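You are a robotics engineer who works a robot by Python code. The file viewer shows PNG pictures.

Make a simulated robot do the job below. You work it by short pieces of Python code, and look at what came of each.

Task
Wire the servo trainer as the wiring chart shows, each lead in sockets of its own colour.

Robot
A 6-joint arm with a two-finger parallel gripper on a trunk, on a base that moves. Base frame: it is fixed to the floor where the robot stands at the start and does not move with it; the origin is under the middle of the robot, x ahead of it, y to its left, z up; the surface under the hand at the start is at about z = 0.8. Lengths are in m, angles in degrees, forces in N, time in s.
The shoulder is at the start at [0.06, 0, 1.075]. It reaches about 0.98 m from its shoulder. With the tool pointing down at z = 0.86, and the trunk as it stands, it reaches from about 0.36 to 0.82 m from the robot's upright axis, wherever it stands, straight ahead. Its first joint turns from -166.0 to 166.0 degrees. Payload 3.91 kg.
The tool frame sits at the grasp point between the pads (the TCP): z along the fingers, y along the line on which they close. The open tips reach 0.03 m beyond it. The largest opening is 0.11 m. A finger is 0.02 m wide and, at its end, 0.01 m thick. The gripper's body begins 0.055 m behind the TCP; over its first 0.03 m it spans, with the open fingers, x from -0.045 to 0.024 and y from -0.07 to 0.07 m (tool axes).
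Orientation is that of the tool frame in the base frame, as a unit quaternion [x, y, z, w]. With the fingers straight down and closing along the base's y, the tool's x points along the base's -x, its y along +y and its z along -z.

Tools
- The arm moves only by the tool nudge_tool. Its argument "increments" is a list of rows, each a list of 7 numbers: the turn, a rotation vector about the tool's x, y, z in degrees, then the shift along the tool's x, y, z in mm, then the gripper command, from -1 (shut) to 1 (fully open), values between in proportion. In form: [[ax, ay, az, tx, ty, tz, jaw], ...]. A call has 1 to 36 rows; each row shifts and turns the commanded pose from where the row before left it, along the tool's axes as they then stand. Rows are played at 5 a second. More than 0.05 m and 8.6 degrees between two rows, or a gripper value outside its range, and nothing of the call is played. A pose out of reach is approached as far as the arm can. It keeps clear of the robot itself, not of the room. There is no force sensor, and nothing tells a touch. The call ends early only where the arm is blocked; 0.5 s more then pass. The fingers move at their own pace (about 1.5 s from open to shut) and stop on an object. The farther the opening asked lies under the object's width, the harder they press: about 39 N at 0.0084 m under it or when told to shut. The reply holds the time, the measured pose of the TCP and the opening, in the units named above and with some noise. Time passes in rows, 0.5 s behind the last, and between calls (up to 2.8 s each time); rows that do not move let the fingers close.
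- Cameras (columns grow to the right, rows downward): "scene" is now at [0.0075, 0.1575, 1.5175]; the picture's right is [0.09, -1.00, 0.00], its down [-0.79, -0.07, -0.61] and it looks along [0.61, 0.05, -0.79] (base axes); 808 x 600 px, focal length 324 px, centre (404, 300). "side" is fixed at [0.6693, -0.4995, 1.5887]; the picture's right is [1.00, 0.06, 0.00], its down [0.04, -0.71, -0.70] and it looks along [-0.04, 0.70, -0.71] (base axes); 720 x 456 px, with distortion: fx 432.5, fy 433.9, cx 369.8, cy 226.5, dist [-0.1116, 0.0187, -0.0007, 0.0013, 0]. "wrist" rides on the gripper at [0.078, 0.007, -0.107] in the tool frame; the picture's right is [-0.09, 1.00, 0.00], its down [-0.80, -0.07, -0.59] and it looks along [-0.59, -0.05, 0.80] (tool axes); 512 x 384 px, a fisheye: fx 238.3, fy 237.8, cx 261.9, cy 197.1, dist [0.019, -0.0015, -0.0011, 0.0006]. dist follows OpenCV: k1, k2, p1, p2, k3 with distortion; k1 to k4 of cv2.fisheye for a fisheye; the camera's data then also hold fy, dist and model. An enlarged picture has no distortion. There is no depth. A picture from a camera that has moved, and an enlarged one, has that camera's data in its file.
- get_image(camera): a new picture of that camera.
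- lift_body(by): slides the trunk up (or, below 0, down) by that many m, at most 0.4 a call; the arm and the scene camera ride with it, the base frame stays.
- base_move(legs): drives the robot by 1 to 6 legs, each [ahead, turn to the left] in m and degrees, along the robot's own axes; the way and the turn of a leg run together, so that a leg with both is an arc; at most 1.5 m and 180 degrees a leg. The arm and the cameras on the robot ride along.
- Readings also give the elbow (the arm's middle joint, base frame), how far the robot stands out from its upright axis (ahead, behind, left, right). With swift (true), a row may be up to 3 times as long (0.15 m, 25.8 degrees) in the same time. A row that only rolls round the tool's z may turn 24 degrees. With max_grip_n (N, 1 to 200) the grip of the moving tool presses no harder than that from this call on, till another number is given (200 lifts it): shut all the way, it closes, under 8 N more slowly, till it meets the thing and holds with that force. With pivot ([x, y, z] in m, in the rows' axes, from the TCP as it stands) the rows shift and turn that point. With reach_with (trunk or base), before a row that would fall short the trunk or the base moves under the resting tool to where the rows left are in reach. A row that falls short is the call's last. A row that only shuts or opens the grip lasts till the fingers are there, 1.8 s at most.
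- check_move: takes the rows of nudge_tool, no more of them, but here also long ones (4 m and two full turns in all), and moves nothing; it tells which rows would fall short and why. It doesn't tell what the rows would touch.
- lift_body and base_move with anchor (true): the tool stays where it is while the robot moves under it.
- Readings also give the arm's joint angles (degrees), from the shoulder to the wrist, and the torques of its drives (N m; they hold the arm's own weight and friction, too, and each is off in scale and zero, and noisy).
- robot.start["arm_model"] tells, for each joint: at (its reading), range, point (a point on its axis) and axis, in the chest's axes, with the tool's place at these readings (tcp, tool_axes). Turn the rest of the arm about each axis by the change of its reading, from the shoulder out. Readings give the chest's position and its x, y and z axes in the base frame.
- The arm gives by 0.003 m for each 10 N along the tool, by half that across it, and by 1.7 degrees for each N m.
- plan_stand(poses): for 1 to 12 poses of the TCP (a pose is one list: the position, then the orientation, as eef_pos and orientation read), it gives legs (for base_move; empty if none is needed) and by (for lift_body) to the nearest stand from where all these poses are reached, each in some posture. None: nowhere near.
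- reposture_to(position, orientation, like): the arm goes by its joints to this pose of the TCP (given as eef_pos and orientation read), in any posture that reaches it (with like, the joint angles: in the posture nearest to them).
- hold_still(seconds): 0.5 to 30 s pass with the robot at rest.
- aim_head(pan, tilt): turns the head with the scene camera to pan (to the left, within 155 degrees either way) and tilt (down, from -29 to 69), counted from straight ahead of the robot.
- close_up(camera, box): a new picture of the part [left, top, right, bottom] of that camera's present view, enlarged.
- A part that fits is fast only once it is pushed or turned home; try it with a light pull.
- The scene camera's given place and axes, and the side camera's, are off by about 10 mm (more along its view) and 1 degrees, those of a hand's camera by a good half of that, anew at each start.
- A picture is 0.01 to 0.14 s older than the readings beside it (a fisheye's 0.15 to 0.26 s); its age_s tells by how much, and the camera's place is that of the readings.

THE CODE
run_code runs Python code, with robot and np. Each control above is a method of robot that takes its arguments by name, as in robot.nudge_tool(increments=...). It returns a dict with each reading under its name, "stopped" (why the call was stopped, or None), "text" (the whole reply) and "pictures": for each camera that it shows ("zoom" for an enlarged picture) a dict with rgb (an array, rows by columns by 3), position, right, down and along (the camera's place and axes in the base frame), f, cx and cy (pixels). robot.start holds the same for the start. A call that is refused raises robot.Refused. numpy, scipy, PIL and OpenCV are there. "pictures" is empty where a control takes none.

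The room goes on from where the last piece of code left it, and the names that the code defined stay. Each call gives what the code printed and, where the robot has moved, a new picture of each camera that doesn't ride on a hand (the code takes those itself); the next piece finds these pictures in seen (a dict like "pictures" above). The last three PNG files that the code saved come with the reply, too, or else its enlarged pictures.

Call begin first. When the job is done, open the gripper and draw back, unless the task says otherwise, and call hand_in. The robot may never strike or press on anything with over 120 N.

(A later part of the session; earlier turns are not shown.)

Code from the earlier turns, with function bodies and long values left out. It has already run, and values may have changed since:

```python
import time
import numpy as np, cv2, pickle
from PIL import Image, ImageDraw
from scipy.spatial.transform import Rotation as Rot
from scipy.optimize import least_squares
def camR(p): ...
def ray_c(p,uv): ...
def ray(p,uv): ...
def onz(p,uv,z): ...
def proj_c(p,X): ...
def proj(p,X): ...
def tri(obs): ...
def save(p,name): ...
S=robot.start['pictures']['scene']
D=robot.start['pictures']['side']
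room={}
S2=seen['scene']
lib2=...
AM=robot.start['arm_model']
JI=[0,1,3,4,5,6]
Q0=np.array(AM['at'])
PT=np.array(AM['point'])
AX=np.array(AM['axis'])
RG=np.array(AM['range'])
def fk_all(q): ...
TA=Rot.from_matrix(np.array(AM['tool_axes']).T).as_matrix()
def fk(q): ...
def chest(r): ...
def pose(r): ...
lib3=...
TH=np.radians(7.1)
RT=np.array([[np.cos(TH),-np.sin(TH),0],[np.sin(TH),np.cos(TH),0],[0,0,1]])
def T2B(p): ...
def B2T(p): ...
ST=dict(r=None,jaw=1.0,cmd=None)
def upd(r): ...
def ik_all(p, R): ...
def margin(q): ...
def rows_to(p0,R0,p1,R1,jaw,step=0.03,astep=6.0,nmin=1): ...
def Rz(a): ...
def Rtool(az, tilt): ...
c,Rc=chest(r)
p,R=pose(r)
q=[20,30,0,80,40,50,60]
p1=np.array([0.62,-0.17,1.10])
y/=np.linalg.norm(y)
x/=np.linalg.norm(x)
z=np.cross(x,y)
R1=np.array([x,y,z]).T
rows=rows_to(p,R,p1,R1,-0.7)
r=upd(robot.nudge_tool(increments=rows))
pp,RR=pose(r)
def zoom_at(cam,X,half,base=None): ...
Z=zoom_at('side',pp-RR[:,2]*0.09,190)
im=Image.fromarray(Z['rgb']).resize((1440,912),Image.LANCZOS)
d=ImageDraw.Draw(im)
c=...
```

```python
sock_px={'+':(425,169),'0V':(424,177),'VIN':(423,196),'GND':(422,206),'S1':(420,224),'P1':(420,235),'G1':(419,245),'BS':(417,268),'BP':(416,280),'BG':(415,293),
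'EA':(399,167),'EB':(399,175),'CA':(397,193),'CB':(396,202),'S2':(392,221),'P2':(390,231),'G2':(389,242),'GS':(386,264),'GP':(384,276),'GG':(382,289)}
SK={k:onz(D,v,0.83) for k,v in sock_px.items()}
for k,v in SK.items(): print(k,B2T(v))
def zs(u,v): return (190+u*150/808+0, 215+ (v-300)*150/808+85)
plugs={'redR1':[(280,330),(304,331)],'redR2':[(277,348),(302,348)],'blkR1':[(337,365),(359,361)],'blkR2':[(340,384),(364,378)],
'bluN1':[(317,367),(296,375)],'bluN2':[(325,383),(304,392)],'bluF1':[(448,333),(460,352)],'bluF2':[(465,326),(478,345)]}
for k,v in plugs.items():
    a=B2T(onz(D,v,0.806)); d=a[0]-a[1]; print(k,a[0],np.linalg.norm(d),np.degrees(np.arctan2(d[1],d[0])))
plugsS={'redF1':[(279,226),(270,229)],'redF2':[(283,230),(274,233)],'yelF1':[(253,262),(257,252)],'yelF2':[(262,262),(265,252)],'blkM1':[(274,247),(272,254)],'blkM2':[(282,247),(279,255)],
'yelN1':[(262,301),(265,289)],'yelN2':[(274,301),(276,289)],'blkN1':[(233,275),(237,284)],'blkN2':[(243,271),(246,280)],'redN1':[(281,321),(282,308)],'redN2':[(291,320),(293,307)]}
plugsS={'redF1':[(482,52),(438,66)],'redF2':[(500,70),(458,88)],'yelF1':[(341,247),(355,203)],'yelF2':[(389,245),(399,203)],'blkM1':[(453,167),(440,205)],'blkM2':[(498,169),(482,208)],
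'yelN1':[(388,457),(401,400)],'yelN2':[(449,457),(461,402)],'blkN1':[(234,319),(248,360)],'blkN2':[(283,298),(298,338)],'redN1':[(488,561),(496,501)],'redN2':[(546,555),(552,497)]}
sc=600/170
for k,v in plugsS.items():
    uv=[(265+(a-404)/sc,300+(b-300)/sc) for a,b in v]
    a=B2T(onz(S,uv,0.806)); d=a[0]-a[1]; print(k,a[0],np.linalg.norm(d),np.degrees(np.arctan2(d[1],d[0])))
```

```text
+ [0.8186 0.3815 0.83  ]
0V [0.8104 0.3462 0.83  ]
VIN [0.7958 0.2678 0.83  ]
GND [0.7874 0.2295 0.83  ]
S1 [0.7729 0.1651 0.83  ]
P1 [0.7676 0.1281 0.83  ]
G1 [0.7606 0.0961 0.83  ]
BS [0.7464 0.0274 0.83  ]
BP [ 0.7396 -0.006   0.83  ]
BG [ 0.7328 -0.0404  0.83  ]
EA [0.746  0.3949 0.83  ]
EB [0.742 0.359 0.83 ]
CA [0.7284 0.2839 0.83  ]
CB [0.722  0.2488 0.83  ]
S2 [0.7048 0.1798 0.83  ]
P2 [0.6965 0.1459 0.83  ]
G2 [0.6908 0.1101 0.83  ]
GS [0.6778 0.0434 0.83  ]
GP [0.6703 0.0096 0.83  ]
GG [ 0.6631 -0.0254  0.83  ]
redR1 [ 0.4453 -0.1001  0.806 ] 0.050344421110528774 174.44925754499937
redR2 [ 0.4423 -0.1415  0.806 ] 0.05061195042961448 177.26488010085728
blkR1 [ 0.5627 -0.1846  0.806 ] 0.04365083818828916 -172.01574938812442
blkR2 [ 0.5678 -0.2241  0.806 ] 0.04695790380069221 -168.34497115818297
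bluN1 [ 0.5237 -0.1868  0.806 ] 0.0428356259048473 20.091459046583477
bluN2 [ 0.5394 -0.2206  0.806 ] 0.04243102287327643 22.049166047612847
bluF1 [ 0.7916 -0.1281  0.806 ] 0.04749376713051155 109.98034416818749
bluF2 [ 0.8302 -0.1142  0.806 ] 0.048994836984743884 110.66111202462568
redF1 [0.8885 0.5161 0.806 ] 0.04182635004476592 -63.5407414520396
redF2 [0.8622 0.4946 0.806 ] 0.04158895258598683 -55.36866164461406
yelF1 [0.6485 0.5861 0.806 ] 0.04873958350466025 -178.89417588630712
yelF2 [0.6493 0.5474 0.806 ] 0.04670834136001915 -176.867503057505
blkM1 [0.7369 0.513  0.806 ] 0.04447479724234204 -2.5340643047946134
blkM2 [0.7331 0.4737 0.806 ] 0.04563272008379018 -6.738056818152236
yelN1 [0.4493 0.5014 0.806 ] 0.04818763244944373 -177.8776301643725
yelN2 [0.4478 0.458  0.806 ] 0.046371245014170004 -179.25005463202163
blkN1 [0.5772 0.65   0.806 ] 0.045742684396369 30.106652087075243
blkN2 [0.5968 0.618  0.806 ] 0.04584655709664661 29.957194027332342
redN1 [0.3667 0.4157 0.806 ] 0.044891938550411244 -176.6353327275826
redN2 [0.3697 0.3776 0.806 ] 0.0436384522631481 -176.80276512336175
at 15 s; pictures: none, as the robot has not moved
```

```python
lib4=r'''
def _box(x0,x1,y0,y1,z0,z1,nx=3,ny=5,nz=2):
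    return np.array([[x,y,z] for x in np.linspace(x0,x1,nx) for y in np.linspace(y0,y1,ny) for z in np.linspace(z0,z1,nz)])
HB=np.vstack([_box(-0.024,0.024,-0.072,0.072,-0.1,-0.055,3,9,3),_box(-0.045,-0.024,-0.04,0.04,-0.098,-0.058,2,5,3)])
HS=np.array([[0.086,0.007,-0.118,0.021],[0.06,0.005,-0.118,0.012],[0,0,-0.12,0.04],[0,0,-0.15,0.04]])
def _seg(a,b,r,n): return np.c_[np.linspace(a,b,n),np.full(n,r)]
def arm_spheres(q):
    T=fk_all(q); sh=PT[1]; el=T[3][0]@PT[3]+T[3][1]; wr=T[5][0]@PT[5]+T[5][1]; fa=T[3][0]@PT[4]+T[3][1]
    p=T[6][0]@np.array(AM['tcp'])+T[6][1]; R=T[6][0]@TA
    ax=T[5][0]@AX[5]
    S=[_seg(sh,el,0.07,6),_seg(el,fa,0.07,3),_seg(fa,wr,0.045,9),_seg(wr-ax*0.02,wr+ax*0.02,0.045,3),np.c_[HS[:,:3]@R.T+p,HS[:,3]],np.c_[HB@R.T+p,np.zeros(len(HB))]]
    return np.vstack(S)
def _polyd(P,V):
    # signed distance to convex ccw polygon
    d=np.full(len(P),9.); ins=np.ones(len(P),bool)
    for i in range(len(V)):
        a=V[i]; b=V[(i+1)%len(V)]; e=b-a; t=np.clip((P-a)@e/(e@e),0,1)
        d=np.minimum(d,np.linalg.norm(P-a-t[:,None]*e,axis=1)); ins&=(e[0]*(P[:,1]-a[1])-e[1]*(P[:,0]-a[0]))>0
    return np.where(ins,-d,d)
def _comb(*ds):
    D=np.array(ds); return np.linalg.norm(np.maximum(D,0),axis=0)+np.minimum(D.max(0),0)
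ENV=dict(chart=np.array([[0.365,0.8],[0.562,0.8],[0.523,1.066]]),cv=(-0.072,0.357),panel=np.array([[0.587,-0.05],[0.795,-0.086],[0.89,0.399],[0.689,0.434]]),pz=0.835,wall=0.962)
def env_d(S):
    P=B2T(S[:,:3]); r=S[:,3]; o={}
    o['chart']=(_comb(_polyd(P[:,[0,2]],ENV['chart']),np.maximum(ENV['cv'][0]-P[:,1],P[:,1]-ENV['cv'][1]))-r).min()
    o['wall']=(ENV['wall']-P[:,0]-r).min()
    o['lamp']=(_comb(0.815-P[:,0],np.maximum(0.28-P[:,1],P[:,1]-0.49),np.maximum(1.2-P[:,2],P[:,2]-1.42))-r).min()
    o['panel']=(_comb(_polyd(P[:,:2],ENV['panel']),P[:,2]-ENV['pz'])-r).min()
    o['table']=(_comb(0.335-P[:,0],np.maximum(-0.325-P[:,1],P[:,1]-0.68),P[:,2]-0.8)-r).min()
    return o
def clear(q,c,Rc):
    S=arm_spheres(q); S[:,:3]=S[:,:3]@Rc.T+c
    return env_d(S)
def stand(u,v,hd,z): return T2B([u,v,z]),RT@Rz(hd)
def sols(p,R,c,Rc,mm=4):
    out=[]
    for q in ik_all(Rc.T@(p-c),Rc.T@R):
        if margin(q)>mm and q[3]>22: out.append((q,clear(q,c,Rc)))
    return out
'''
open('lib4.py','w').write(lib4); exec(lib4)
GZ=0.024
def tcp_for(g,R): return g-R[:,2]*GZ
PL={'redR1':(0.445,-0.10,175),'redR2':(0.442,-0.1415,177),'blkR1':(0.563,-0.185,-172),'blkR2':(0.568,-0.224,-168),'bluN1':(0.524,-0.187,20),'bluN2':(0.539,-0.22,22),'bluF1':(0.79,-0.128,110),'bluF2':(0.83,-0.114,110),
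'redF1':(0.8885,0.516,-60),'redF2':(0.862,0.495,-56),'yelF1':(0.6485,0.586,180),'yelF2':(0.649,0.547,182),'blkM1':(0.737,0.513,-3),'blkM2':(0.733,0.474,-6),'yelN1':(0.449,0.50,182),'yelN2':(0.448,0.458,180),'blkN1':(0.577,0.65,30),'blkN2':(0.597,0.618,30),'redN1':(0.367,0.416,183),'redN2':(0.37,0.378,183)}
vs=np.arange(-0.1,0.71,0.1)
def best(p,R,u,v,hd):
    b=None
    for z in (1.18,1.075,0.98):
        c,Rc=stand(u,v,hd,z)
        for q,cl in sols(p,R,c,Rc):
            m=min(cl['chart'],cl['wall'],cl['lamp'],cl['panel']+0.02)
            if b is None or m>b: b=m
    return b
for hd,u in((0,0.07),(90,0.05)):
    print('heading',hd,vs)
    for k,(a,b,az) in PL.items():
        R=Rtool(az,55); g=T2B([a-0.03*np.cos(np.radians(az)),b-0.03*np.sin(np.radians(az)),0.807]); p=tcp_for(g,R)
        print(k,' '.join('   . ' if (x:=best(p,R,u,v,hd)) is None else '%5.0f'%(x*1000) for v in vs))
```

```text
heading 0 [-0.1  0.   0.1  0.2  0.3  0.4  0.5  0.6  0.7]
redR1   -19   -19   -19   -19   -19   -57    .     .     . 
redR2     2     2     2     2   -25    .     .     .     . 
blkR1    52    45     9   -52    .     .     .     .     . 
blkR2    76    44    -6   -65    .     .     .     .     . 
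bluN1    75    75    75    75    75    75    .     .     . 
bluN2   112   112   112   112   112   112    .     .     . 
bluF1    .     .     .     .     .     .     .     .     . 
bluF2    .     .     .     .     .     .     .     .     . 
redF1    .     .     .     .     52    52    52    52    52
redF2    .     .     .     .     86    86    86    86    86
yelF1    .     .     .     .     .     .     .     .     . 
yelF2    .     .     .     .     .     .     .     .     . 
blkM1    22    57    73    73    73    73    .     .     73
blkM2    16    45    66    66    66    66    .     .     66
yelN1    .    -58    10    58    74    74    74    74    74
yelN2    .    -33    13    29    29    29    29    29    29
blkN1   115   127   127   127    .     .     .    122   126
blkN2    88    93    92    92    .     .     91    91    93
redN1   -44   -29    -9    -9    -9    -9    -9    -9    -9
redN2   -46   -46   -46   -46   -46   -46   -46   -46   -46
heading 90 [-0.1  0.   0.1  0.2  0.3  0.4  0.5  0.6  0.7]
redR1   -19   -19   -19   -38    .     .     .     .     . 
redR2     2     2   -14   -46    .     .     .     .     . 
blkR1    .     .     .     .     .     .     .     .     . 
blkR2    .     .     .     .     .     .     .     .     . 
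bluN1    75    75    75    75    75    .     .     .     . 
bluN2   112   112   112   112   112    .     .     .     . 
bluF1    .     .     .     .     .     .     .     .     . 
bluF2    .     .     .     .     .     .     .     .     . 
redF1    .     .     .     .     .     .     52    52    52
redF2    .     .     .     .     86    86    86    86    86
yelF1    .     .     .     .     .     .     .     .     . 
yelF2    .     .     .     .     .     .     .     .     . 
blkM1    39    71    73    73    73    .     .     73    73
blkM2    30    54    66    66    66    .     .     66    66
yelN1    .     .     -0    43    74    74    74    74    74
yelN2    .    -38    -8    25    29    29    29    29    29
blkN1   128   128   127    .     .     .    128   128   130
blkN2    94    92    91    .     .     93    93    94    96
redN1   -39   -23    -9    -9    -9    -9    -9    -9    -9
redN2   -55   -46   -46   -46   -46   -46   -46   -46   -46
at 15 s; pictures: none, as the robot has not moved
```

```python
azs=[-150,-120,-100,-70,-45,-10,20,50,80,110,140]
for hd,u,v in((0,0.07,0.0),(0,0.07,0.17),(0,0.07,0.4),(90,0.05,0.0),(90,0.05,0.3)):
    print('stand',hd,u,v,azs)
    for k in ['+','GND','S1','BS','BG','EA','CB','S2','GS','GG']:
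        o=[]
        for az in azs:
            R=Rtool(az,-35); p=tcp_for(SK[k]+[0,0,0.022],R); x=best(p,R,u,v,hd)
            o.append('   . ' if x is None else '%5.0f'%(x*1000))
        print('%4s'%k,' '.join(o))
```

```text
stand 0 0.07 0.0 [-150, -120, -100, -70, -45, -10, 20, 50, 80, 110, 140]
   +    83    83    77    .     .     .     .     .     .     .     16
 GND    78    83    83    76   -17    .     .     .    -34    72    75
  S1    69    83    83    83    49    .     .     .     65    83    72
  BS    43    86    88    88    72    .     44    78    83    83    54
  BG    34    83    95    88    84    .     59    84    83    83    41
  EA    41    76    83    81    .     .     .     .     .     .     46
  CB    21    64    83    83    83    14    .    -12    59    63    30
  S2     4    47    75    83    83    80    .     78    83    60    13
  GS   -23    21    48    75    83    .     .     83    68    37   -12
  GG   -27    14    34    61    88    .     83    81    53    23   -26
stand 0 0.07 0.17 [-150, -120, -100, -70, -45, -10, 20, 50, 80, 110, 140]
   +    83    83    77    45    .     .     .     .     .     68    88
 GND    82    83    83    76    31    .     .     -7    80    83    83
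  S1    68    83    83    83    45    .    -33    53    83    83    80
  BS    42    78    88    82    40    .     44    81    83    83    54
  BG    33    73    90    62    -3    .     47    84    83    83    41
  EA    45    83    83    83    71    .     .     .     64    89    88
  CB    21    64    83    83    83    54    .     81    83    79    30
  S2     4    47    75    83    83    .     71    83    83    64    14
  GS   -24    20    48    75    83    .     83    83    68    37   -11
  GG   -30    14    34    61    88    .     83    81    53    23   -25
stand 0 0.07 0.4 [-150, -120, -100, -70, -45, -10, 20, 50, 80, 110, 140]
   +    83    83    77    41    .     .     .     .     57    84    88
 GND    74    83    83    -8    .     .     .     42    83    83    83
  S1    60    80    63    .     .     .     .     58    83    83    78
  BS    30    36    .     .     .     .     .     28    83    83    52
  BG    12    .     .     .     .     .     .    -24    82    76    38
  EA    43    83    83    83    68    .     45    80    97    89    88
  CB    18    61    83    83    69    .     68    83    83    81    31
  S2     0    45    69    73    51    .     80    83    83    64    15
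  GS   -27    14    32   -16    .     .     47    83    68    37   -11
  GG   -31    -3    -2    .     .     .     -8    81    53    23   -24
stand 90 0.05 0.0 [-150, -120, -100, -70, -45, -10, 20, 50, 80, 110, 140]
   +    57    42    .     .     .     .     .     .     .     .     . 
 GND    61    80    62    .     .     .     .     .     .     12    55
  S1    54    77    72   -33    .     .     .     .     .     57    55
  BS    38    62    73    -2    .     .     .     .     54    73    46
  BG    30    66    73    -6    .     .     .    -30    69    69    38
  EA    28    56    66    .     .     .     .     .     .     .     34
  CB    18    52    73    59    .     .     .     .    -21    43    23
  S2     1    43    67    73    29    .     .     .     51    46    13
  GS   -25    21    48    75    50    .     21    61    68    37   -13
  GG   -27    14    34    61    48    .     44    74    53    23   -26
stand 90 0.05 0.3 [-150, -120, -100, -70, -45, -10, 20, 50, 80, 110, 140]
   +    76    66    16    .     .     .     .     .     .     81    88
 GND    55    57   -11    .     .     .     .     .    -11    77    68
  S1    44    46    .     .     .     .     .     .     28    80    60
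  BS    15    .     .     .     .     .     .     .     25    64    37
  BG    -4    .     .     .     .     .     .     .      4    52    24
  EA    38    65    78    33    .     .     .     .     90    89    88
  CB    17    45    59    10    .     .     .      6    76    65    30
  S2     0    30    45   -18    .     .     .     37    81    54    13
  GS   -27     0    -0    .     .     .     .     29    66    34   -14
  GG   -34   -17    .     .     .     .     .      9    53    21   -23
at 15 s; pictures: none, as the robot has not moved
```

```python
lib5=r'''
def cur(): return pose(ST['r'])
def qnow(): return np.array(ST['r']['joint angles'])
def play(rows,**kw):
    r=None
    for i in range(0,len(rows),36):
        r=upd(robot.nudge_tool(increments=[[float(x) for x in row] for row in rows[i:i+36]],**kw))
        ST['jaw']=rows[min(i+35,len(rows)-1)][6]
        if r['stopped']: print('STOPPED',r['stopped'],r['text']); raise RuntimeError('stopped')
    return r
def path_check(poses,q0=None,c=None,Rc=None,verbose=False):
    if q0 is None: q0=qnow()
    if c is None: c,Rc=chest(ST['r'])
    worst={}; mm=999; jump=0; q=q0
    for p,R in poses:
        L=ik_all(Rc.T@(p-c),Rc.T@R)
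        if not L: return dict(ok=False,why='reach',p=B2T(p))
        qn=min(L,key=lambda a:np.abs(a-q).sum()); jump=max(jump,np.abs(qn-q).max()); q=qn; mm=min(mm,margin(q))
        for k,v in clear(q,c,Rc).items(): worst[k]=min(worst.get(k,9),v)
    return dict(ok=True,mm=round(mm,1),jump=round(jump,1),cl={k:round(v,3) for k,v in worst.items()},q=q.round(1))
def interp(p0,R0,p1,R1,step=0.03,astep=6.0,nmin=1,piv=None):
    rv=Rot.from_matrix(R0.T@R1).as_rotvec()
    piv=np.zeros(3) if piv is None else np.array(piv)
    a=p0+R0@piv; b=p1+R1@piv
    n=int(max(nmin,np.ceil(max(np.linalg.norm(p1-p0),np.linalg.norm(b-a))/step),np.ceil(np.degrees(np.linalg.norm(rv))/astep)))
    out=[]
    for i in range(1,n+1):
        R=R0@Rot.from_rotvec(rv*i/n).as_matrix(); out.append((a+(b-a)*i/n-R@piv,R))
    return out
def poses_rows(p0,R0,poses,jaw):
    rows=[]
    for p,R in poses:
        rows.append(list(np.degrees(Rot.from_matrix(R0.T@R).as_rotvec()))+list(R0.T@(p-p0)*1000)+[jaw]); p0,R0=p,R
    return rows
def run_poses(poses,jaw=None,minc=0.012,dry=False,start=None,quiet=False,**kw):
    if jaw is None: jaw=ST['jaw']
    p0,R0=start if start is not None else cur()
    ck=path_check(poses)
    if dry: print(ck); return ck
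    if (not ck['ok']) or ck['mm']<1 or ck['jump']>40 or min(ck['cl'].values())<minc: raise RuntimeError('path '+str(ck))
    r=play(poses_rows(p0,R0,poses,jaw),**kw)
    p,R=cur(); ST['cmd']=poses[-1]
    if not quiet: print('at',B2T(p),'err mm',(B2T(p-poses[-1][0])*1000).round(1),'deg',np.degrees(Rot.from_matrix(poses[-1][1].T@R).as_rotvec()).round(2),'open',r['opening'],'minclear',min(ck['cl'].items(),key=lambda a:a[1]))
    return r
def go(*wps,jaw=None,step=0.03,astep=6.0,piv=None,**kw):
    p0,R0=kw.get('start') or cur(); poses=[]
    for p,R in wps:
        if R is None: R=R0
        poses+=interp(p0,R0,np.array(p,float),R,step,astep,piv=piv); p0,R0=poses[-1]
    return run_poses(poses,jaw,**kw)
def jawv(w): return float(np.clip(w/0.055-1,-1,1))
def still(s=0.5): return upd(robot.hold_still(seconds=s))
def pic(cam): return robot.get_image(camera=cam)['pictures'][cam]
def basepose():
    c,Rc=chest(ST['r']); return B2T(c), np.degrees(np.arctan2(Rc[1,0],Rc[0,0])-TH)
'''
open('lib5.py','w').write(lib5); exec(lib5)
ST['jaw']=-0.7
r=upd(robot.lift_body(by=0.10)); print(r['eef_pos'],r['chest position'],r['stopped'])
Rd=np.array([[-1,0,0],[0,1,0],[0,0,-1.]])
go((np.array([0.42,0,1.25]),Rd))
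r=upd(robot.base_move(legs=[[-0.05,0],[0,97.1],[0.31,0],[0,-90]])); print(r['text']); print(basepose())
robot.aim_head(pan=-10,tilt=60);
```

```text
[0.6206, -0.1692, 1.1999] [0.0008, -0.0013, 1.1765] None
at [ 0.4153 -0.0522  1.2502] err mm [-1.5 -0.3  0.2] deg [0.11 0.23 0.23] open 0.0166 minclear ('chart', np.float64(0.143))
time_s: 26.1
eef_pos: [0.2622, 0.2777, 1.2504]
orientation: [-0.357, 0.934, 0.0, -0.001]
opening: 0.0166
joint angles: [-0.1, -4.3, 0.0, 119.2, 0.1, 65.2, 0.3]
joint torques: [1.0, -11.46, -0.15, -4.43, -0.11, -0.02, -0.02]
elbow: [0.0008, 0.0409, 1.5815]
trunk travel left (down, up): [-0.601, 0.009]
robot x, y, heading: [-0.0496, -0.0076, 41.9]
stands out: [0.464, 0.26, 0.263, 0.263]
chest position: [-0.0484, -0.0039, 1.1766]
chest axes: [[0.7441, 0.668, -0.0002], [-0.668, 0.7441, -0.0001], [0.0001, 0.0002, 1.0]]
head pan, tilt: [9.9, 40.1]
stopped in leg 2: the robot was blocked; the commanded pose is now the measured one
(array([-0.0485,  0.0021,  1.1766]), np.float64(34.815236121445636))
at 27 s; pictures: scene, side
```

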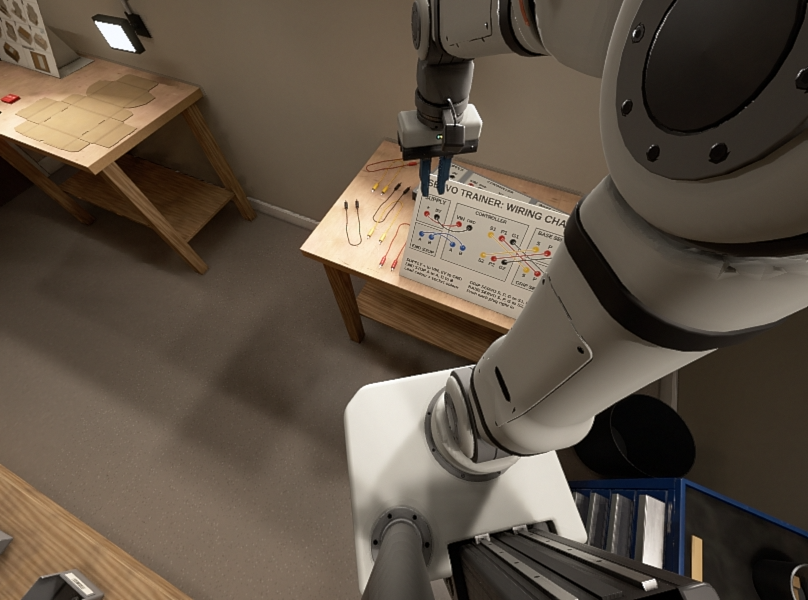

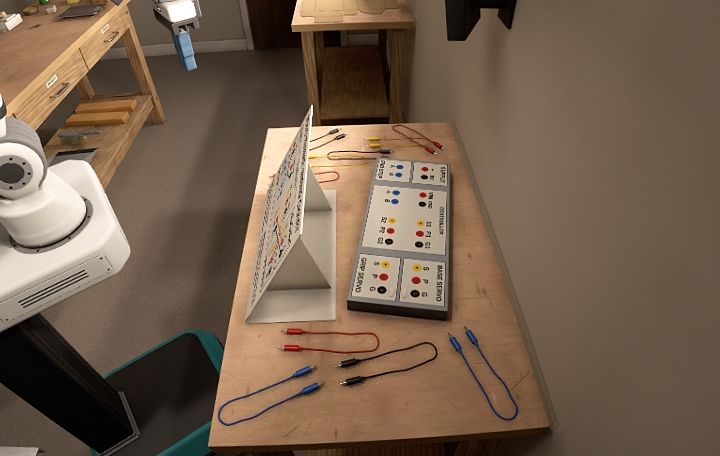

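```python
ims=[];room2={}
for pan,tilt in [(-112,45),(-150,69),(150,69),(-80,69)]:
    r=upd(robot.aim_head(pan=pan,tilt=tilt))
    p=pic('scene'); room2[pan]=p; ims.append(p['rgb'])
save(np.vstack([np.hstack(ims[:2]),np.hstack(ims[2:])]),'a.png')
```

```text
at 39 s; pictures: scene, side, a.png
```

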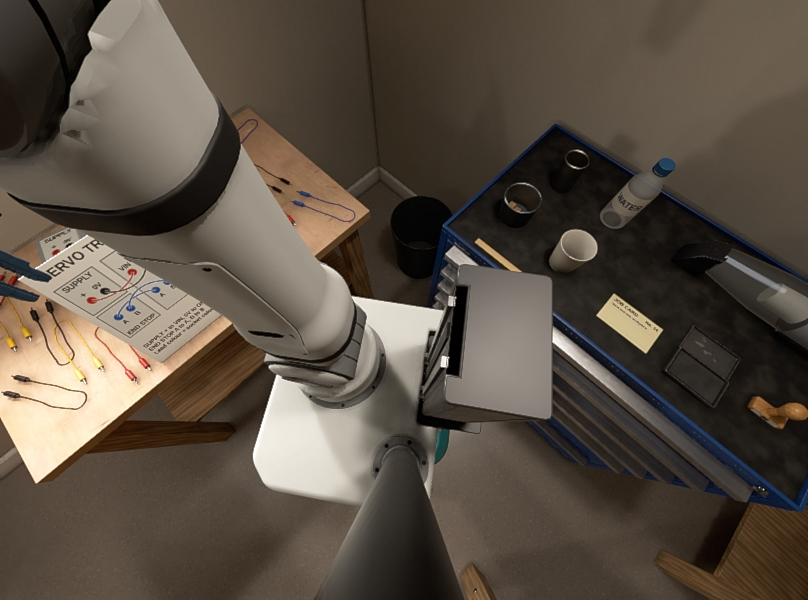

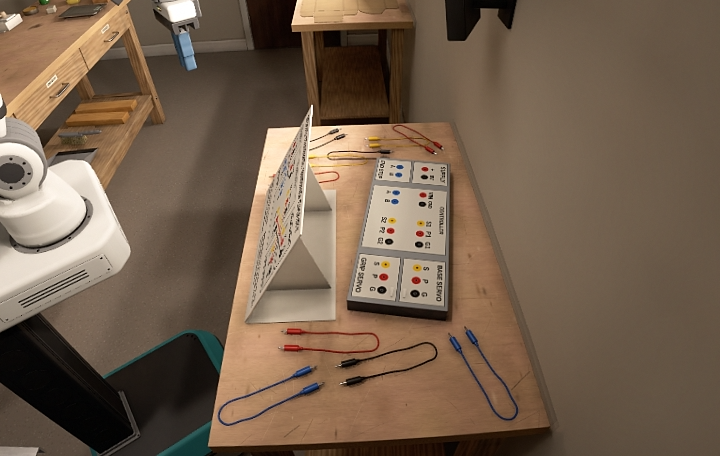

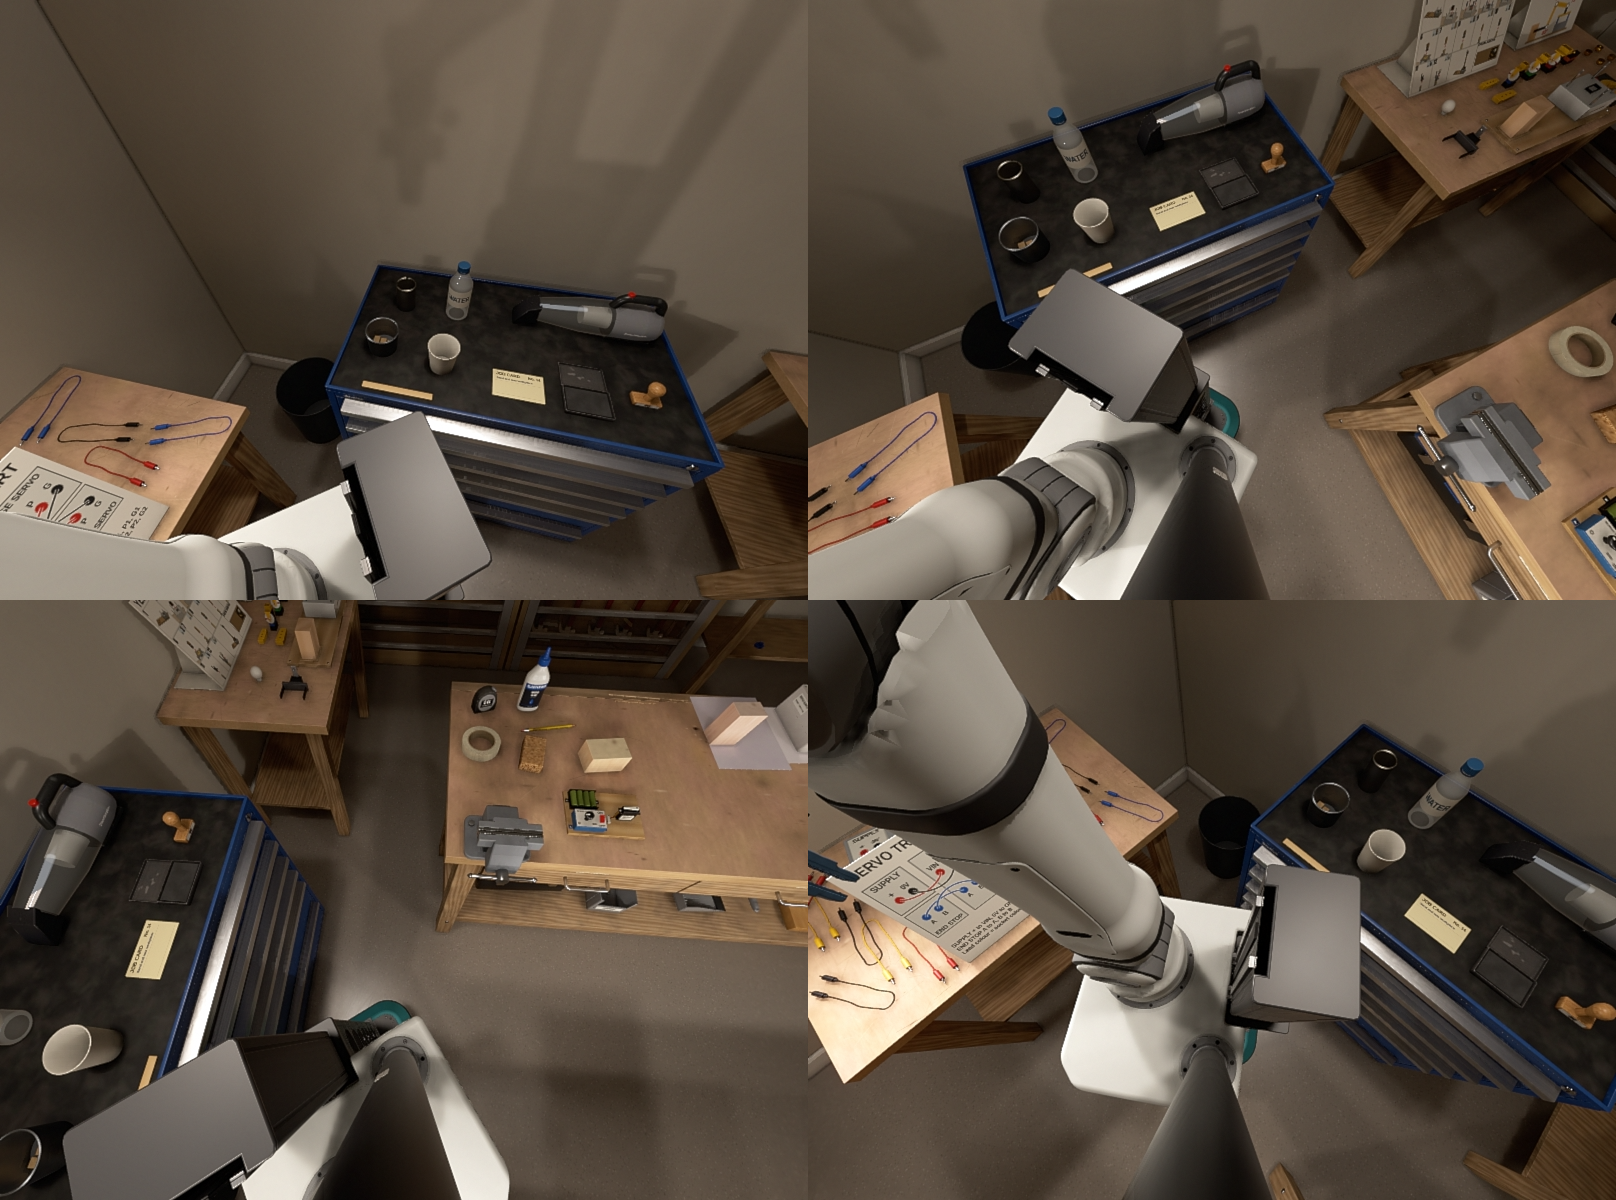

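```python
A=room2[-112];B=room2[-150];C=room2[150];E=room2[-80]
print('cart FL',B2T(tri([(room[-70],(388,347)),(E,(443,227))])[0]), tri([(room[-70],(388,347)),(E,(443,227))])[1])
print('cart FR',B2T(tri([(room[-140],(1198-808,263)),(A,(723,466))])[0]))
print('handle end',B2T(tri([(room[-70],(403,372)),(A,(342,407))])[0]))
print('cart floor corner',B2T(onz(A,(577,541),0.0)),B2T(onz(A,(577,541),0.1)),B2T(onz(E,(586,466),0.1)))
print('vise',B2T(onz(C,[(470,275),(537,283),(445,262),(808,297)],0.8)),B2T(onz(C,[(443,330)],0.0)))
print('base corner',B2T(onz(C,(395,400),0.2)),B2T(onz(C,(395,400),0.3)))
robot.aim_head(pan=-35,tilt=60); F=pic('scene')
Z=robot.close_up(camera='scene',box=[100,250,500,550])['pictures']['zoom']; save(Z,'a.png')
print(B2T(onz(S2,[(296,541),(303,537),(521,553),(513,549)],0)))
for z in (0.15,0.2,0.25,0.3): print(z,B2T(onz(S2,[(290,503),(520,512)],z)))
print(B2T(onz(D,[(92,440),(140,345),(220,350)],0.2)))
```

```text
cart FL [ 0.093  -0.3443  0.9432] [0.0039, 0.0039]
cart FR [-0.8671 -0.4283  0.8031]
handle end [ 0.0651 -0.3594  0.8373]
cart floor corner [-0.8145 -0.3907  0.    ] [-0.7754 -0.3671  0.1   ] [-0.7969 -0.38    0.1   ]
vise [[-0.6545  0.2266  0.8   ]
 [-0.6447  0.4068  0.8   ]
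 [-0.6889  0.1575  0.8   ]
 [-0.6603  1.1199  0.8   ]] [-0.7302  0.2401  0.    ]
base corner [-0.3557  0.0326  0.2   ] [-0.3487  0.0358  0.3   ]
[[ 0.3809  0.6028  0.    ]
 [ 0.3951  0.5792  0.    ]
 [ 0.3859 -0.2676  0.    ]
 [ 0.3969 -0.2397  0.    ]]
0.15 [[ 0.4642  0.619   0.15  ]
 [ 0.477  -0.2499  0.15  ]]
0.2 [[ 0.4489  0.6026  0.2   ]
 [ 0.4612 -0.235   0.2   ]]
0.25 [[ 0.4336  0.5861  0.25  ]
 [ 0.4454 -0.2201  0.25  ]]
0.3 [[ 0.4183  0.5697  0.3   ]
 [ 0.4296 -0.2052  0.3   ]]
[[-0.2609 -0.1171  0.2   ]
 [-0.1933  0.2265  0.2   ]
 [ 0.1123  0.1971  0.2   ]]
at 41 s; pictures: scene, side, a.png
```

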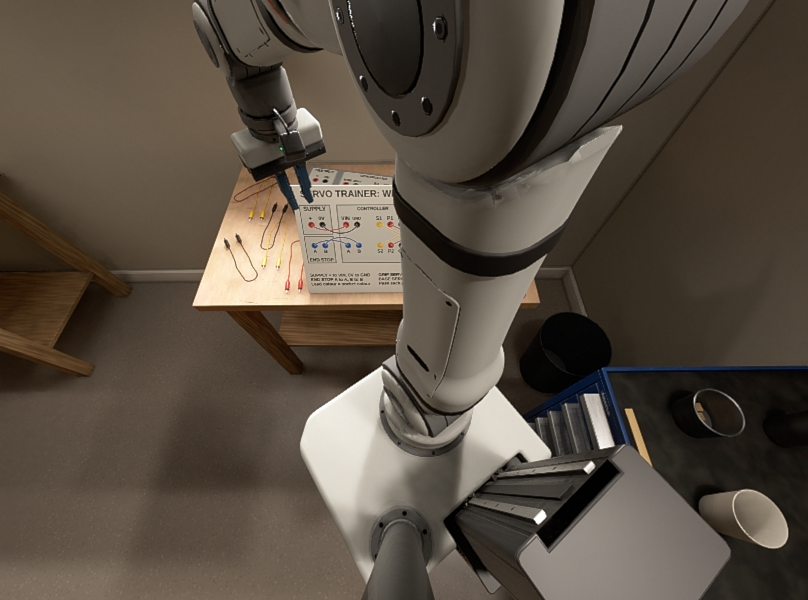

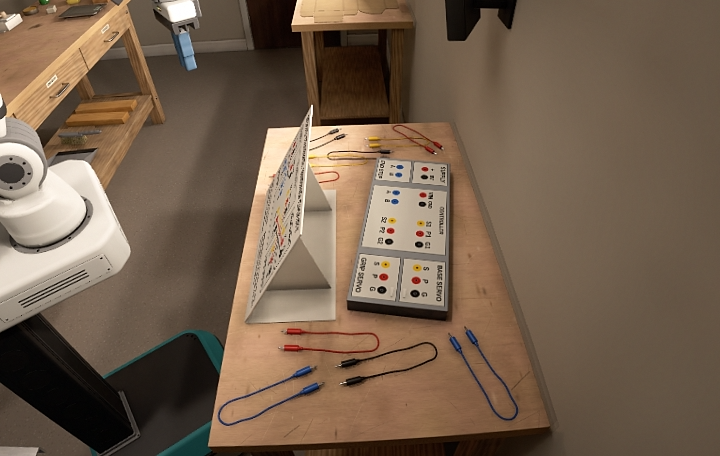

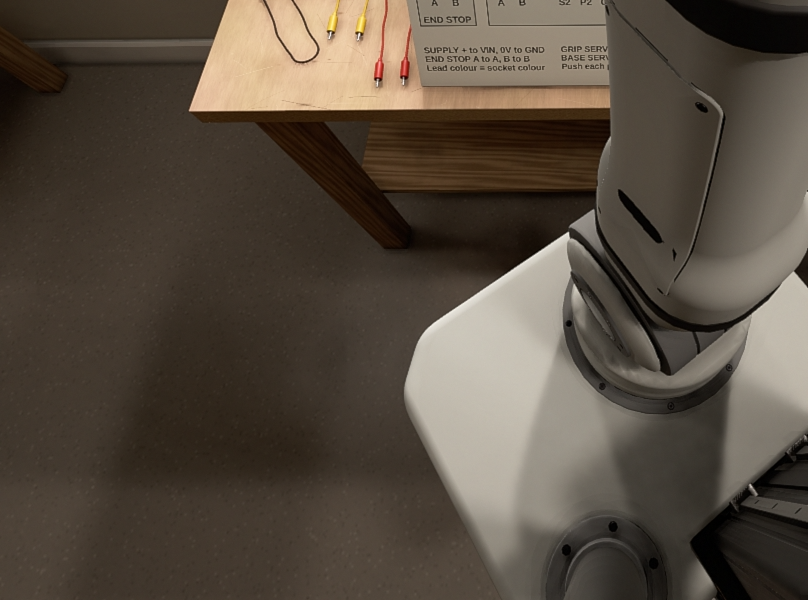

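```python
r=upd(robot.base_move(legs=[[0.075,0]])); print(r['stopped'],basepose())
if not r['stopped']:
    r=upd(robot.base_move(legs=[[0,95-basepose()[1]],[0.27,0]])); print(r['stopped'],basepose())
if not r['stopped']:
    r=upd(robot.base_move(legs=[[0,-basepose()[1]]])); print(r['stopped'],basepose())
robot.aim_head(pan=-10,tilt=55);
```

```text
None (array([0.0112, 0.0448, 1.1758]), np.float64(34.78287121061928))
None (array([-0.012 ,  0.3126,  1.1767]), np.float64(95.11000394807617))
None (array([-0.01  ,  0.3307,  1.1755]), np.float64(1.0349642463924067))
at 53 s; pictures: scene, side
```

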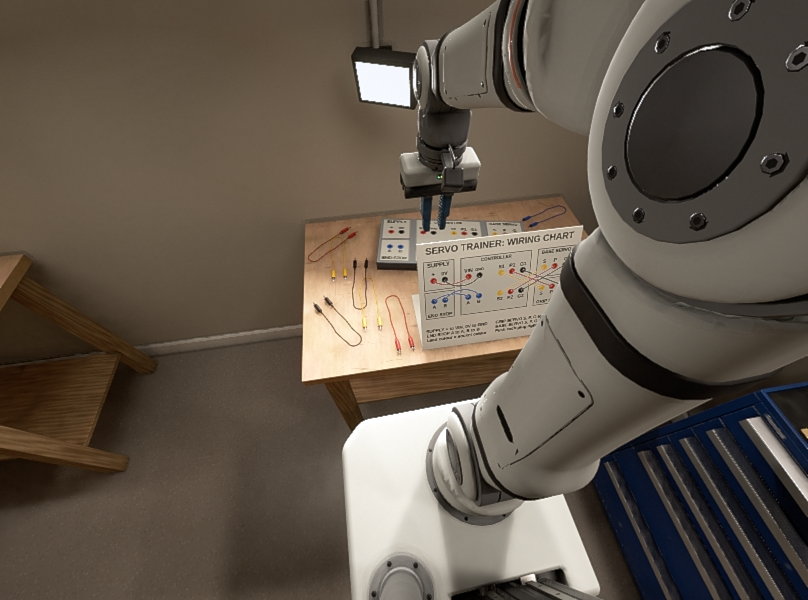

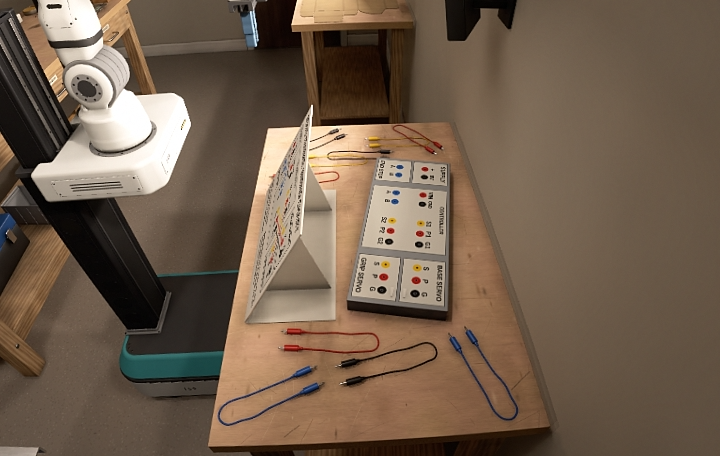

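```python
r=upd(robot.base_move(legs=[[0.085,0]])); print(r['stopped'],basepose())
Rv=Rtool(180,0)
go((T2B([0.64,0.25,1.22]),Rv),(T2B([0.74,0.27,1.05]),Rv),jaw=1.0)
still(0.6)
W=pic('wrist'); save(W,'a.png'); print({k:v for k,v in W.items() if k!='rgb'})
r=robot.close_up(camera='wrist',box=[162,47,362,197]); Z=r['pictures']['zoom']; print(r['text']); print({k:v for k,v in Z.items() if k!='rgb'},Z['rgb'].shape); save(Z,'b.png')
r=robot.close_up(camera='wrist',box=[312,47,412,122]); Z=r['pictures']['zoom']; print(r['text']); print({k:v for k,v in Z.items() if k!='rgb'},Z['rgb'].shape); save(Z,'c.png')
print(ST['r']['text'])
```

```text
None (array([0.0745, 0.3303, 1.1763]), np.float64(0.7683834127238051))
at [0.7388 0.2691 1.05  ] err mm [-1.2 -0.9  0. ] deg [-0.1  -0.24 -0.24] open 0.1099 minclear ('lamp', np.float64(0.028))
{'position': array([0.6217, 0.3553, 1.1579]), 'right': array([-0.0394,  0.9992,  0.0029]), 'down': array([0.801 , 0.0299, 0.5979]), 'along': array([ 0.5974,  0.0259, -0.8016]), 'f': 238.3, 'cx': 261.9, 'cy': 197.1, 'fy': 237.8, 'dist': array([ 0.019 , -0.0015, -0.0011,  0.0006]), 'model': 'fisheye', 'age_s': 0.215}
2.08 times; it has an f, cx and cy of its own
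{'position': array([0.6217, 0.3553, 1.1579]), 'right': array([-0.0394,  0.9992,  0.0029]), 'down': array([0.801 , 0.0299, 0.5979]), 'along': array([ 0.5974,  0.0259, -0.8016]), 'f': 495.9, 'cx': 255.6, 'cy': 448.4, 'age_s': 0.215} (512, 512, 3)
3.39 times; it has an f, cx and cy of its own
{'position': array([0.6217, 0.3553, 1.1579]), 'right': array([-0.0394,  0.9992,  0.0029]), 'down': array([0.801 , 0.0299, 0.5979]), 'along': array([ 0.5974,  0.0259, -0.8016]), 'f': 807.9, 'cx': -178.2, 'cy': 735.1, 'age_s': 0.215} (512, 512, 3)
time_s: 58.6
eef_pos: [0.7001, 0.3584, 1.05]
orientation: [-0.064, 0.998, 0.001, 0.002]
opening: 0.1099
joint angles: [6.8, 41.3, 0.0, 86.3, 0.2, 52.2, -6.3]
joint torques: [0.56, -31.5, -0.16, -3.71, -0.11, 0.02, -0.02]
elbow: [0.3841, 0.3486, 1.452]
trunk travel left (down, up): [-0.601, 0.009]
robot x, y, heading: [0.033, 0.3385, 8.0]
stands out: [0.714, 0.26, 0.263, 0.263]
chest position: [0.0313, 0.3378, 1.1754]
chest axes: [[0.9906, 0.137, -0.0002], [-0.137, 0.9906, 0.0], [0.0002, 0.0, 1.0]]
head pan, tilt: [-9.9, 55.0]
at 59 s; pictures: scene, side, a.png, b.png, c.png
```

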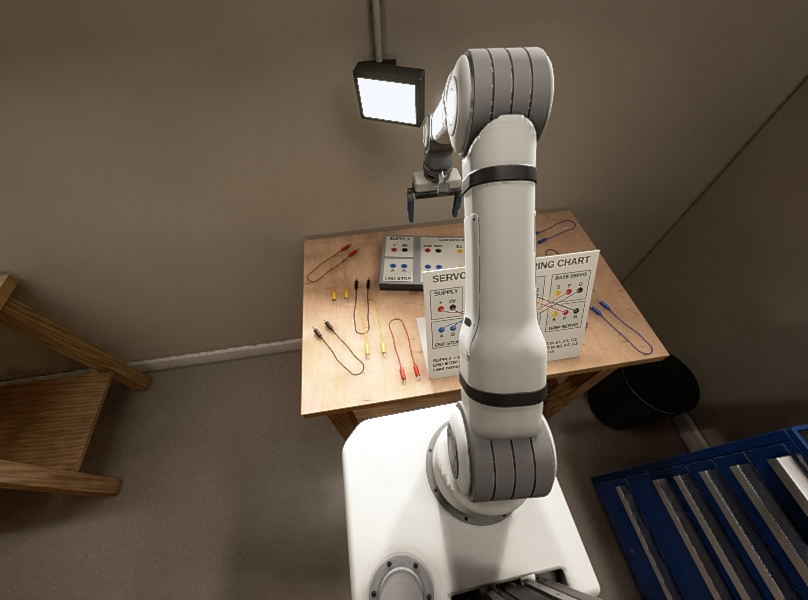

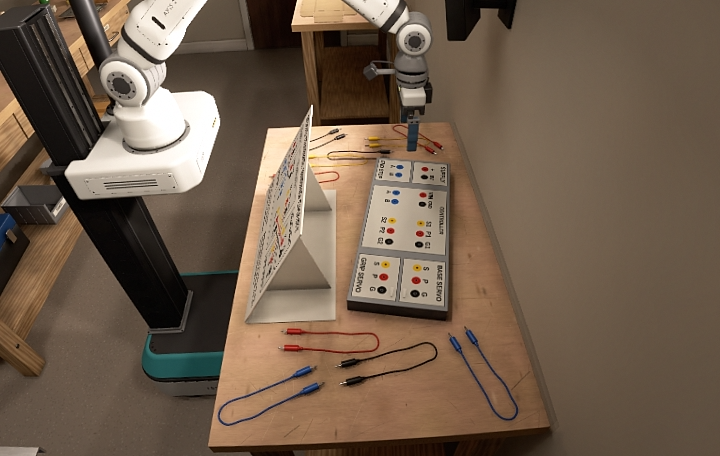

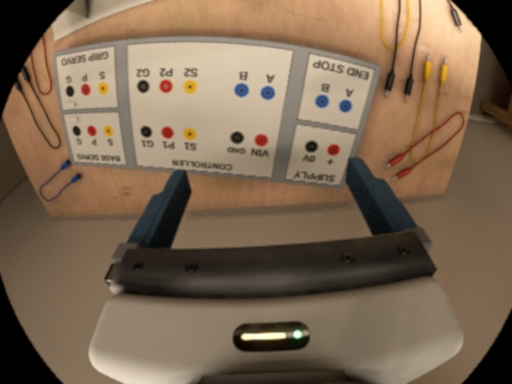

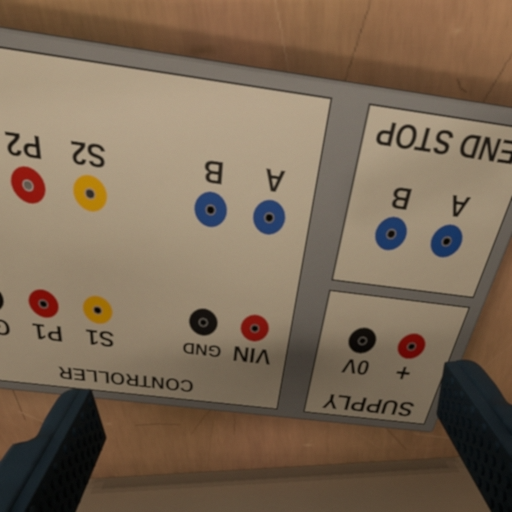

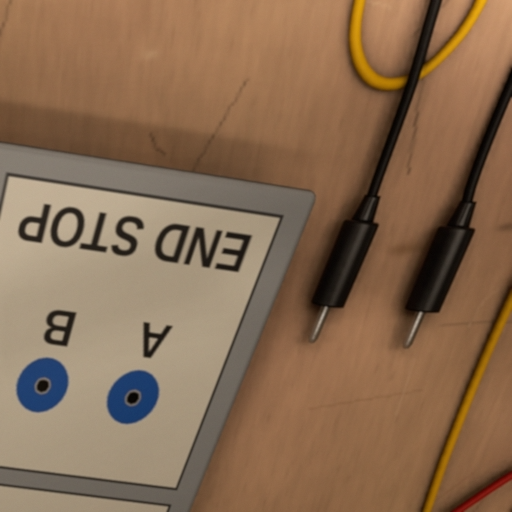

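```python
lib6=r'''
def ikq(p,R,flip=False):
    c,Rc=chest(ST['r']); L=ik_all(Rc.T@(p-c),Rc.T@R)
    return L[1 if flip else 0] if L else None
def fkb(q):
    c,Rc=chest(ST['r']); p,R=fk(q); return Rc@p+c,Rc@R
def jposes(qs,step=0.035,astep=6.5,jstep=8):
    out=[]
    for a,b in zip(qs[:-1],qs[1:]):
        n=int(max(1,np.ceil(np.abs(b-a).max()/jstep)))
        while True:
            P=[fkb(a+(b-a)*i/n) for i in range(n+1)]
            m=max(max(np.linalg.norm(P[i+1][0]-P[i][0])/step,np.degrees(Rot.from_matrix(P[i][1].T@P[i+1][1]).magnitude())/astep) for i in range(n))
            if m<=1.0: break
            n=int(np.ceil(n*m))
        out+=P[1:]
    return out
def tipz(p,R): return min((p+R@[x,y,0.03])[2] for x in(-.01,.01) for y in (-.06,.06))
def pclear(poses):
    ck=path_check(poses)
    if not ck['ok']: return -1,ck
    S=np.array([list(p+R@[0,y,z])+[0.012] for p,R in poses for y in (-0.05,0,0.05) for z in (0.02,-0.02)])
    return min(min(ck['cl'].values()),min(env_d(S).values())),ck
def goj(p,R,via=(),jaw=None,minc=0.025,dry=False,**kw):
    p0,R0=cur(); q0=ikq(p0,R0,flip=qnow()[5]<0); qs=[q0]+[v if len(v)==7 else ikq(*v) for v in via]+[ikq(p,R)]
    if any(q is None for q in qs): raise RuntimeError('no ik')
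    P=jposes(qs,**{k:kw.pop(k) for k in ('step','astep') if k in kw}); P[-1]=(np.array(p,float),R)
    m,ck=pclear(P)
    if dry: print(round(m,3),ck,len(P)); return m
    if m<minc: raise RuntimeError('clear %.3f %s'%(m,ck))
    return run_poses(P,jaw,minc=min(minc,0.012),**kw)
CAL=dict(t=np.zeros(3),r=np.zeros(3))   # correction of wrist camera in its own frame
def fixw(p):
    p=dict(p); R=camR(p); p['raw_position']=p['position']; p['rawR']=R
    p['position']=p['position']+R@CAL['t']; R=R@Rot.from_rotvec(CAL['r']).as_matrix()
    p['right'],p['down'],p['along']=R.T; return p
def wpic(): return fixw(pic('wrist'))
def wzoom(uv,half=40):
    u,v=uv; u=min(max(u,half),512-half); v=min(max(v,half),384-half)
    return fixw(robot.close_up(camera='wrist',box=[int(round(u-half)),int(round(v-half)),int(round(u+half)),int(round(v+half))])['pictures']['zoom'])
def rectify(p,O,e1,e2,h1,h2,res):
    a=np.arange(-h1,h1+res/2,res); b=np.arange(-h2,h2+res/2,res); A,B=np.meshgrid(a,b)
    X=O+A[...,None]*e1+B[...,None]*e2; uv=proj(p,X.reshape(-1,3)).reshape(len(b),len(a),2).astype(np.float32)
    return cv2.remap(p['rgb'],uv[...,0],uv[...,1],cv2.INTER_CUBIC),X
def find_disc(p,X0,R0=0.0105,search=0.012):
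    res=0.0002; h=R0+search+0.002
    im,X=rectify(p,X0,np.array([1.,0,0]),np.array([0,1.,0]),h,h,res)
    f=im.astype(np.float32); bg=np.percentile(f.reshape(-1,3),80,axis=0)
    d=np.clip((1-f/bg).max(2),0,1); m=(d>0.35).astype(np.float32)
    n=int(R0/res)+8; yy,xx=np.mgrid[-n:n+1,-n:n+1]; rr=np.hypot(xx,yy)*res
    k=((rr<R0-0.001)&(rr>0.004)).astype(np.float32); k/=k.sum(); k2=((rr>R0+0.0005)&(rr<R0+0.0016)).astype(np.float32); k-=0.7*k2/k2.sum()
    sc=cv2.filter2D(m,-1,k,borderType=cv2.BORDER_CONSTANT); j,i=np.unravel_index(sc.argmax(),sc.shape)
    c=np.array([i,j],float); an=np.linspace(0,2*np.pi,90,endpoint=False); rs=np.arange(R0-0.003,R0+0.003,res/2)/res
    for it in range(2):
        mx=(c[0]+np.cos(an)[:,None]*rs).astype(np.float32); my=(c[1]+np.sin(an)[:,None]*rs).astype(np.float32)
        pr=cv2.GaussianBlur(cv2.remap(d,mx,my,cv2.INTER_LINEAR),(7,1),1.5); g=-np.gradient(pr,axis=1); ix=g.argmax(1)
        pts=c+np.c_[np.cos(an),np.sin(an)]*rs[ix][:,None]
        s=least_squares(lambda a:np.linalg.norm(pts-a[:2],axis=1)-(a[2]+a[3]*np.cos(2*an)+a[4]*np.sin(2*an)),[c[0],c[1],R0/res,0,0],loss='cauchy',f_scale=0.7); c=s.x[:2]
    inl=np.mean(np.abs(s.fun)<1.5)
    Xc=X[0,0]+np.array([c[0],c[1],0])*res
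    return Xc,s.x[2]*res,inl
'''
open('lib6.py','w').write(lib6); exec(lib6)
t0=time.time()
W=wpic()
for k,X in SK.items():
    uv=proj(W,X); Z=wzoom(uv,30); Xc,rad,inl=find_disc(Z,X); print(k,uv.round(),Z['f'],((Xc-X)*1000).round(1),round(rad*1000,2),round(inl,2))
print(time.time()-t0)
save(wzoom(proj(W,SK['CB']),20),'a.png')
```

```text
+ [338. 147.] 1717.6 [ 5.4 -6.3  0. ] 9.83 1.0
0V [316. 143.] 1812.2 [ 6.4 -6.   0. ] 9.86 1.0
VIN [264. 138.] 1883.6 [ 4.7 -3.1  0. ] 9.88 1.0
GND [237. 135.] 1840.1 [5.3 0.2 0. ] 9.9 1.0
S1 [193. 130.] 1708.4 [ 5.8 -5.8  0. ] 9.89 1.0
P1 [170. 131.] 1573.3 [ 3.4 -4.3  0. ] 9.86 1.0
G1 [150. 130.] 1433.9 [ 3.3 -7.9  0. ] 9.84 1.0
BS [113. 129.] 1156.2 [ 2.8 -9.8  0. ] 9.78 1.0
BP [ 96. 129.] 1025.8 [  2.5 -11.9   0. ] 9.81 1.0
BG [ 81. 129.] 907.8 [  2.  -12.8   0. ] 9.79 1.0
EA [350. 102.] 1473.8 [ 7.4 -4.8  0. ] 9.81 1.0
EB [326.  99.] 1535.4 [ 3.9 -4.4  0. ] 9.84 1.0
CA [271.  92.] 1629.7 [ 1.6 -4.7  0. ] 9.84 1.0
CB [245.  90.] 1605.1 [ 0.7 -4.7  0. ] 9.86 1.0
S2 [194.  84.] 1421.1 [ 3.2 -5.8  0. ] 9.84 1.0
P2 [170.  83.] 1328.3 [ 4.2 -6.8  0. ] 9.85 1.0
G2 [147.  84.] 1238.7 [ 2.4 -6.6  0. ] 9.83 1.0
GS [108.  87.] 961.7 [  1.  -10.6   0. ] 9.76 1.0
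GP [91. 88.] 839.2 [  1.1 -12.    0. ] 9.8 1.0
GG [75. 89.] 726.8 [  1.1 -12.2   0. ] 9.78 1.0
18.988263368606567
at 59 s; pictures: a.png
```

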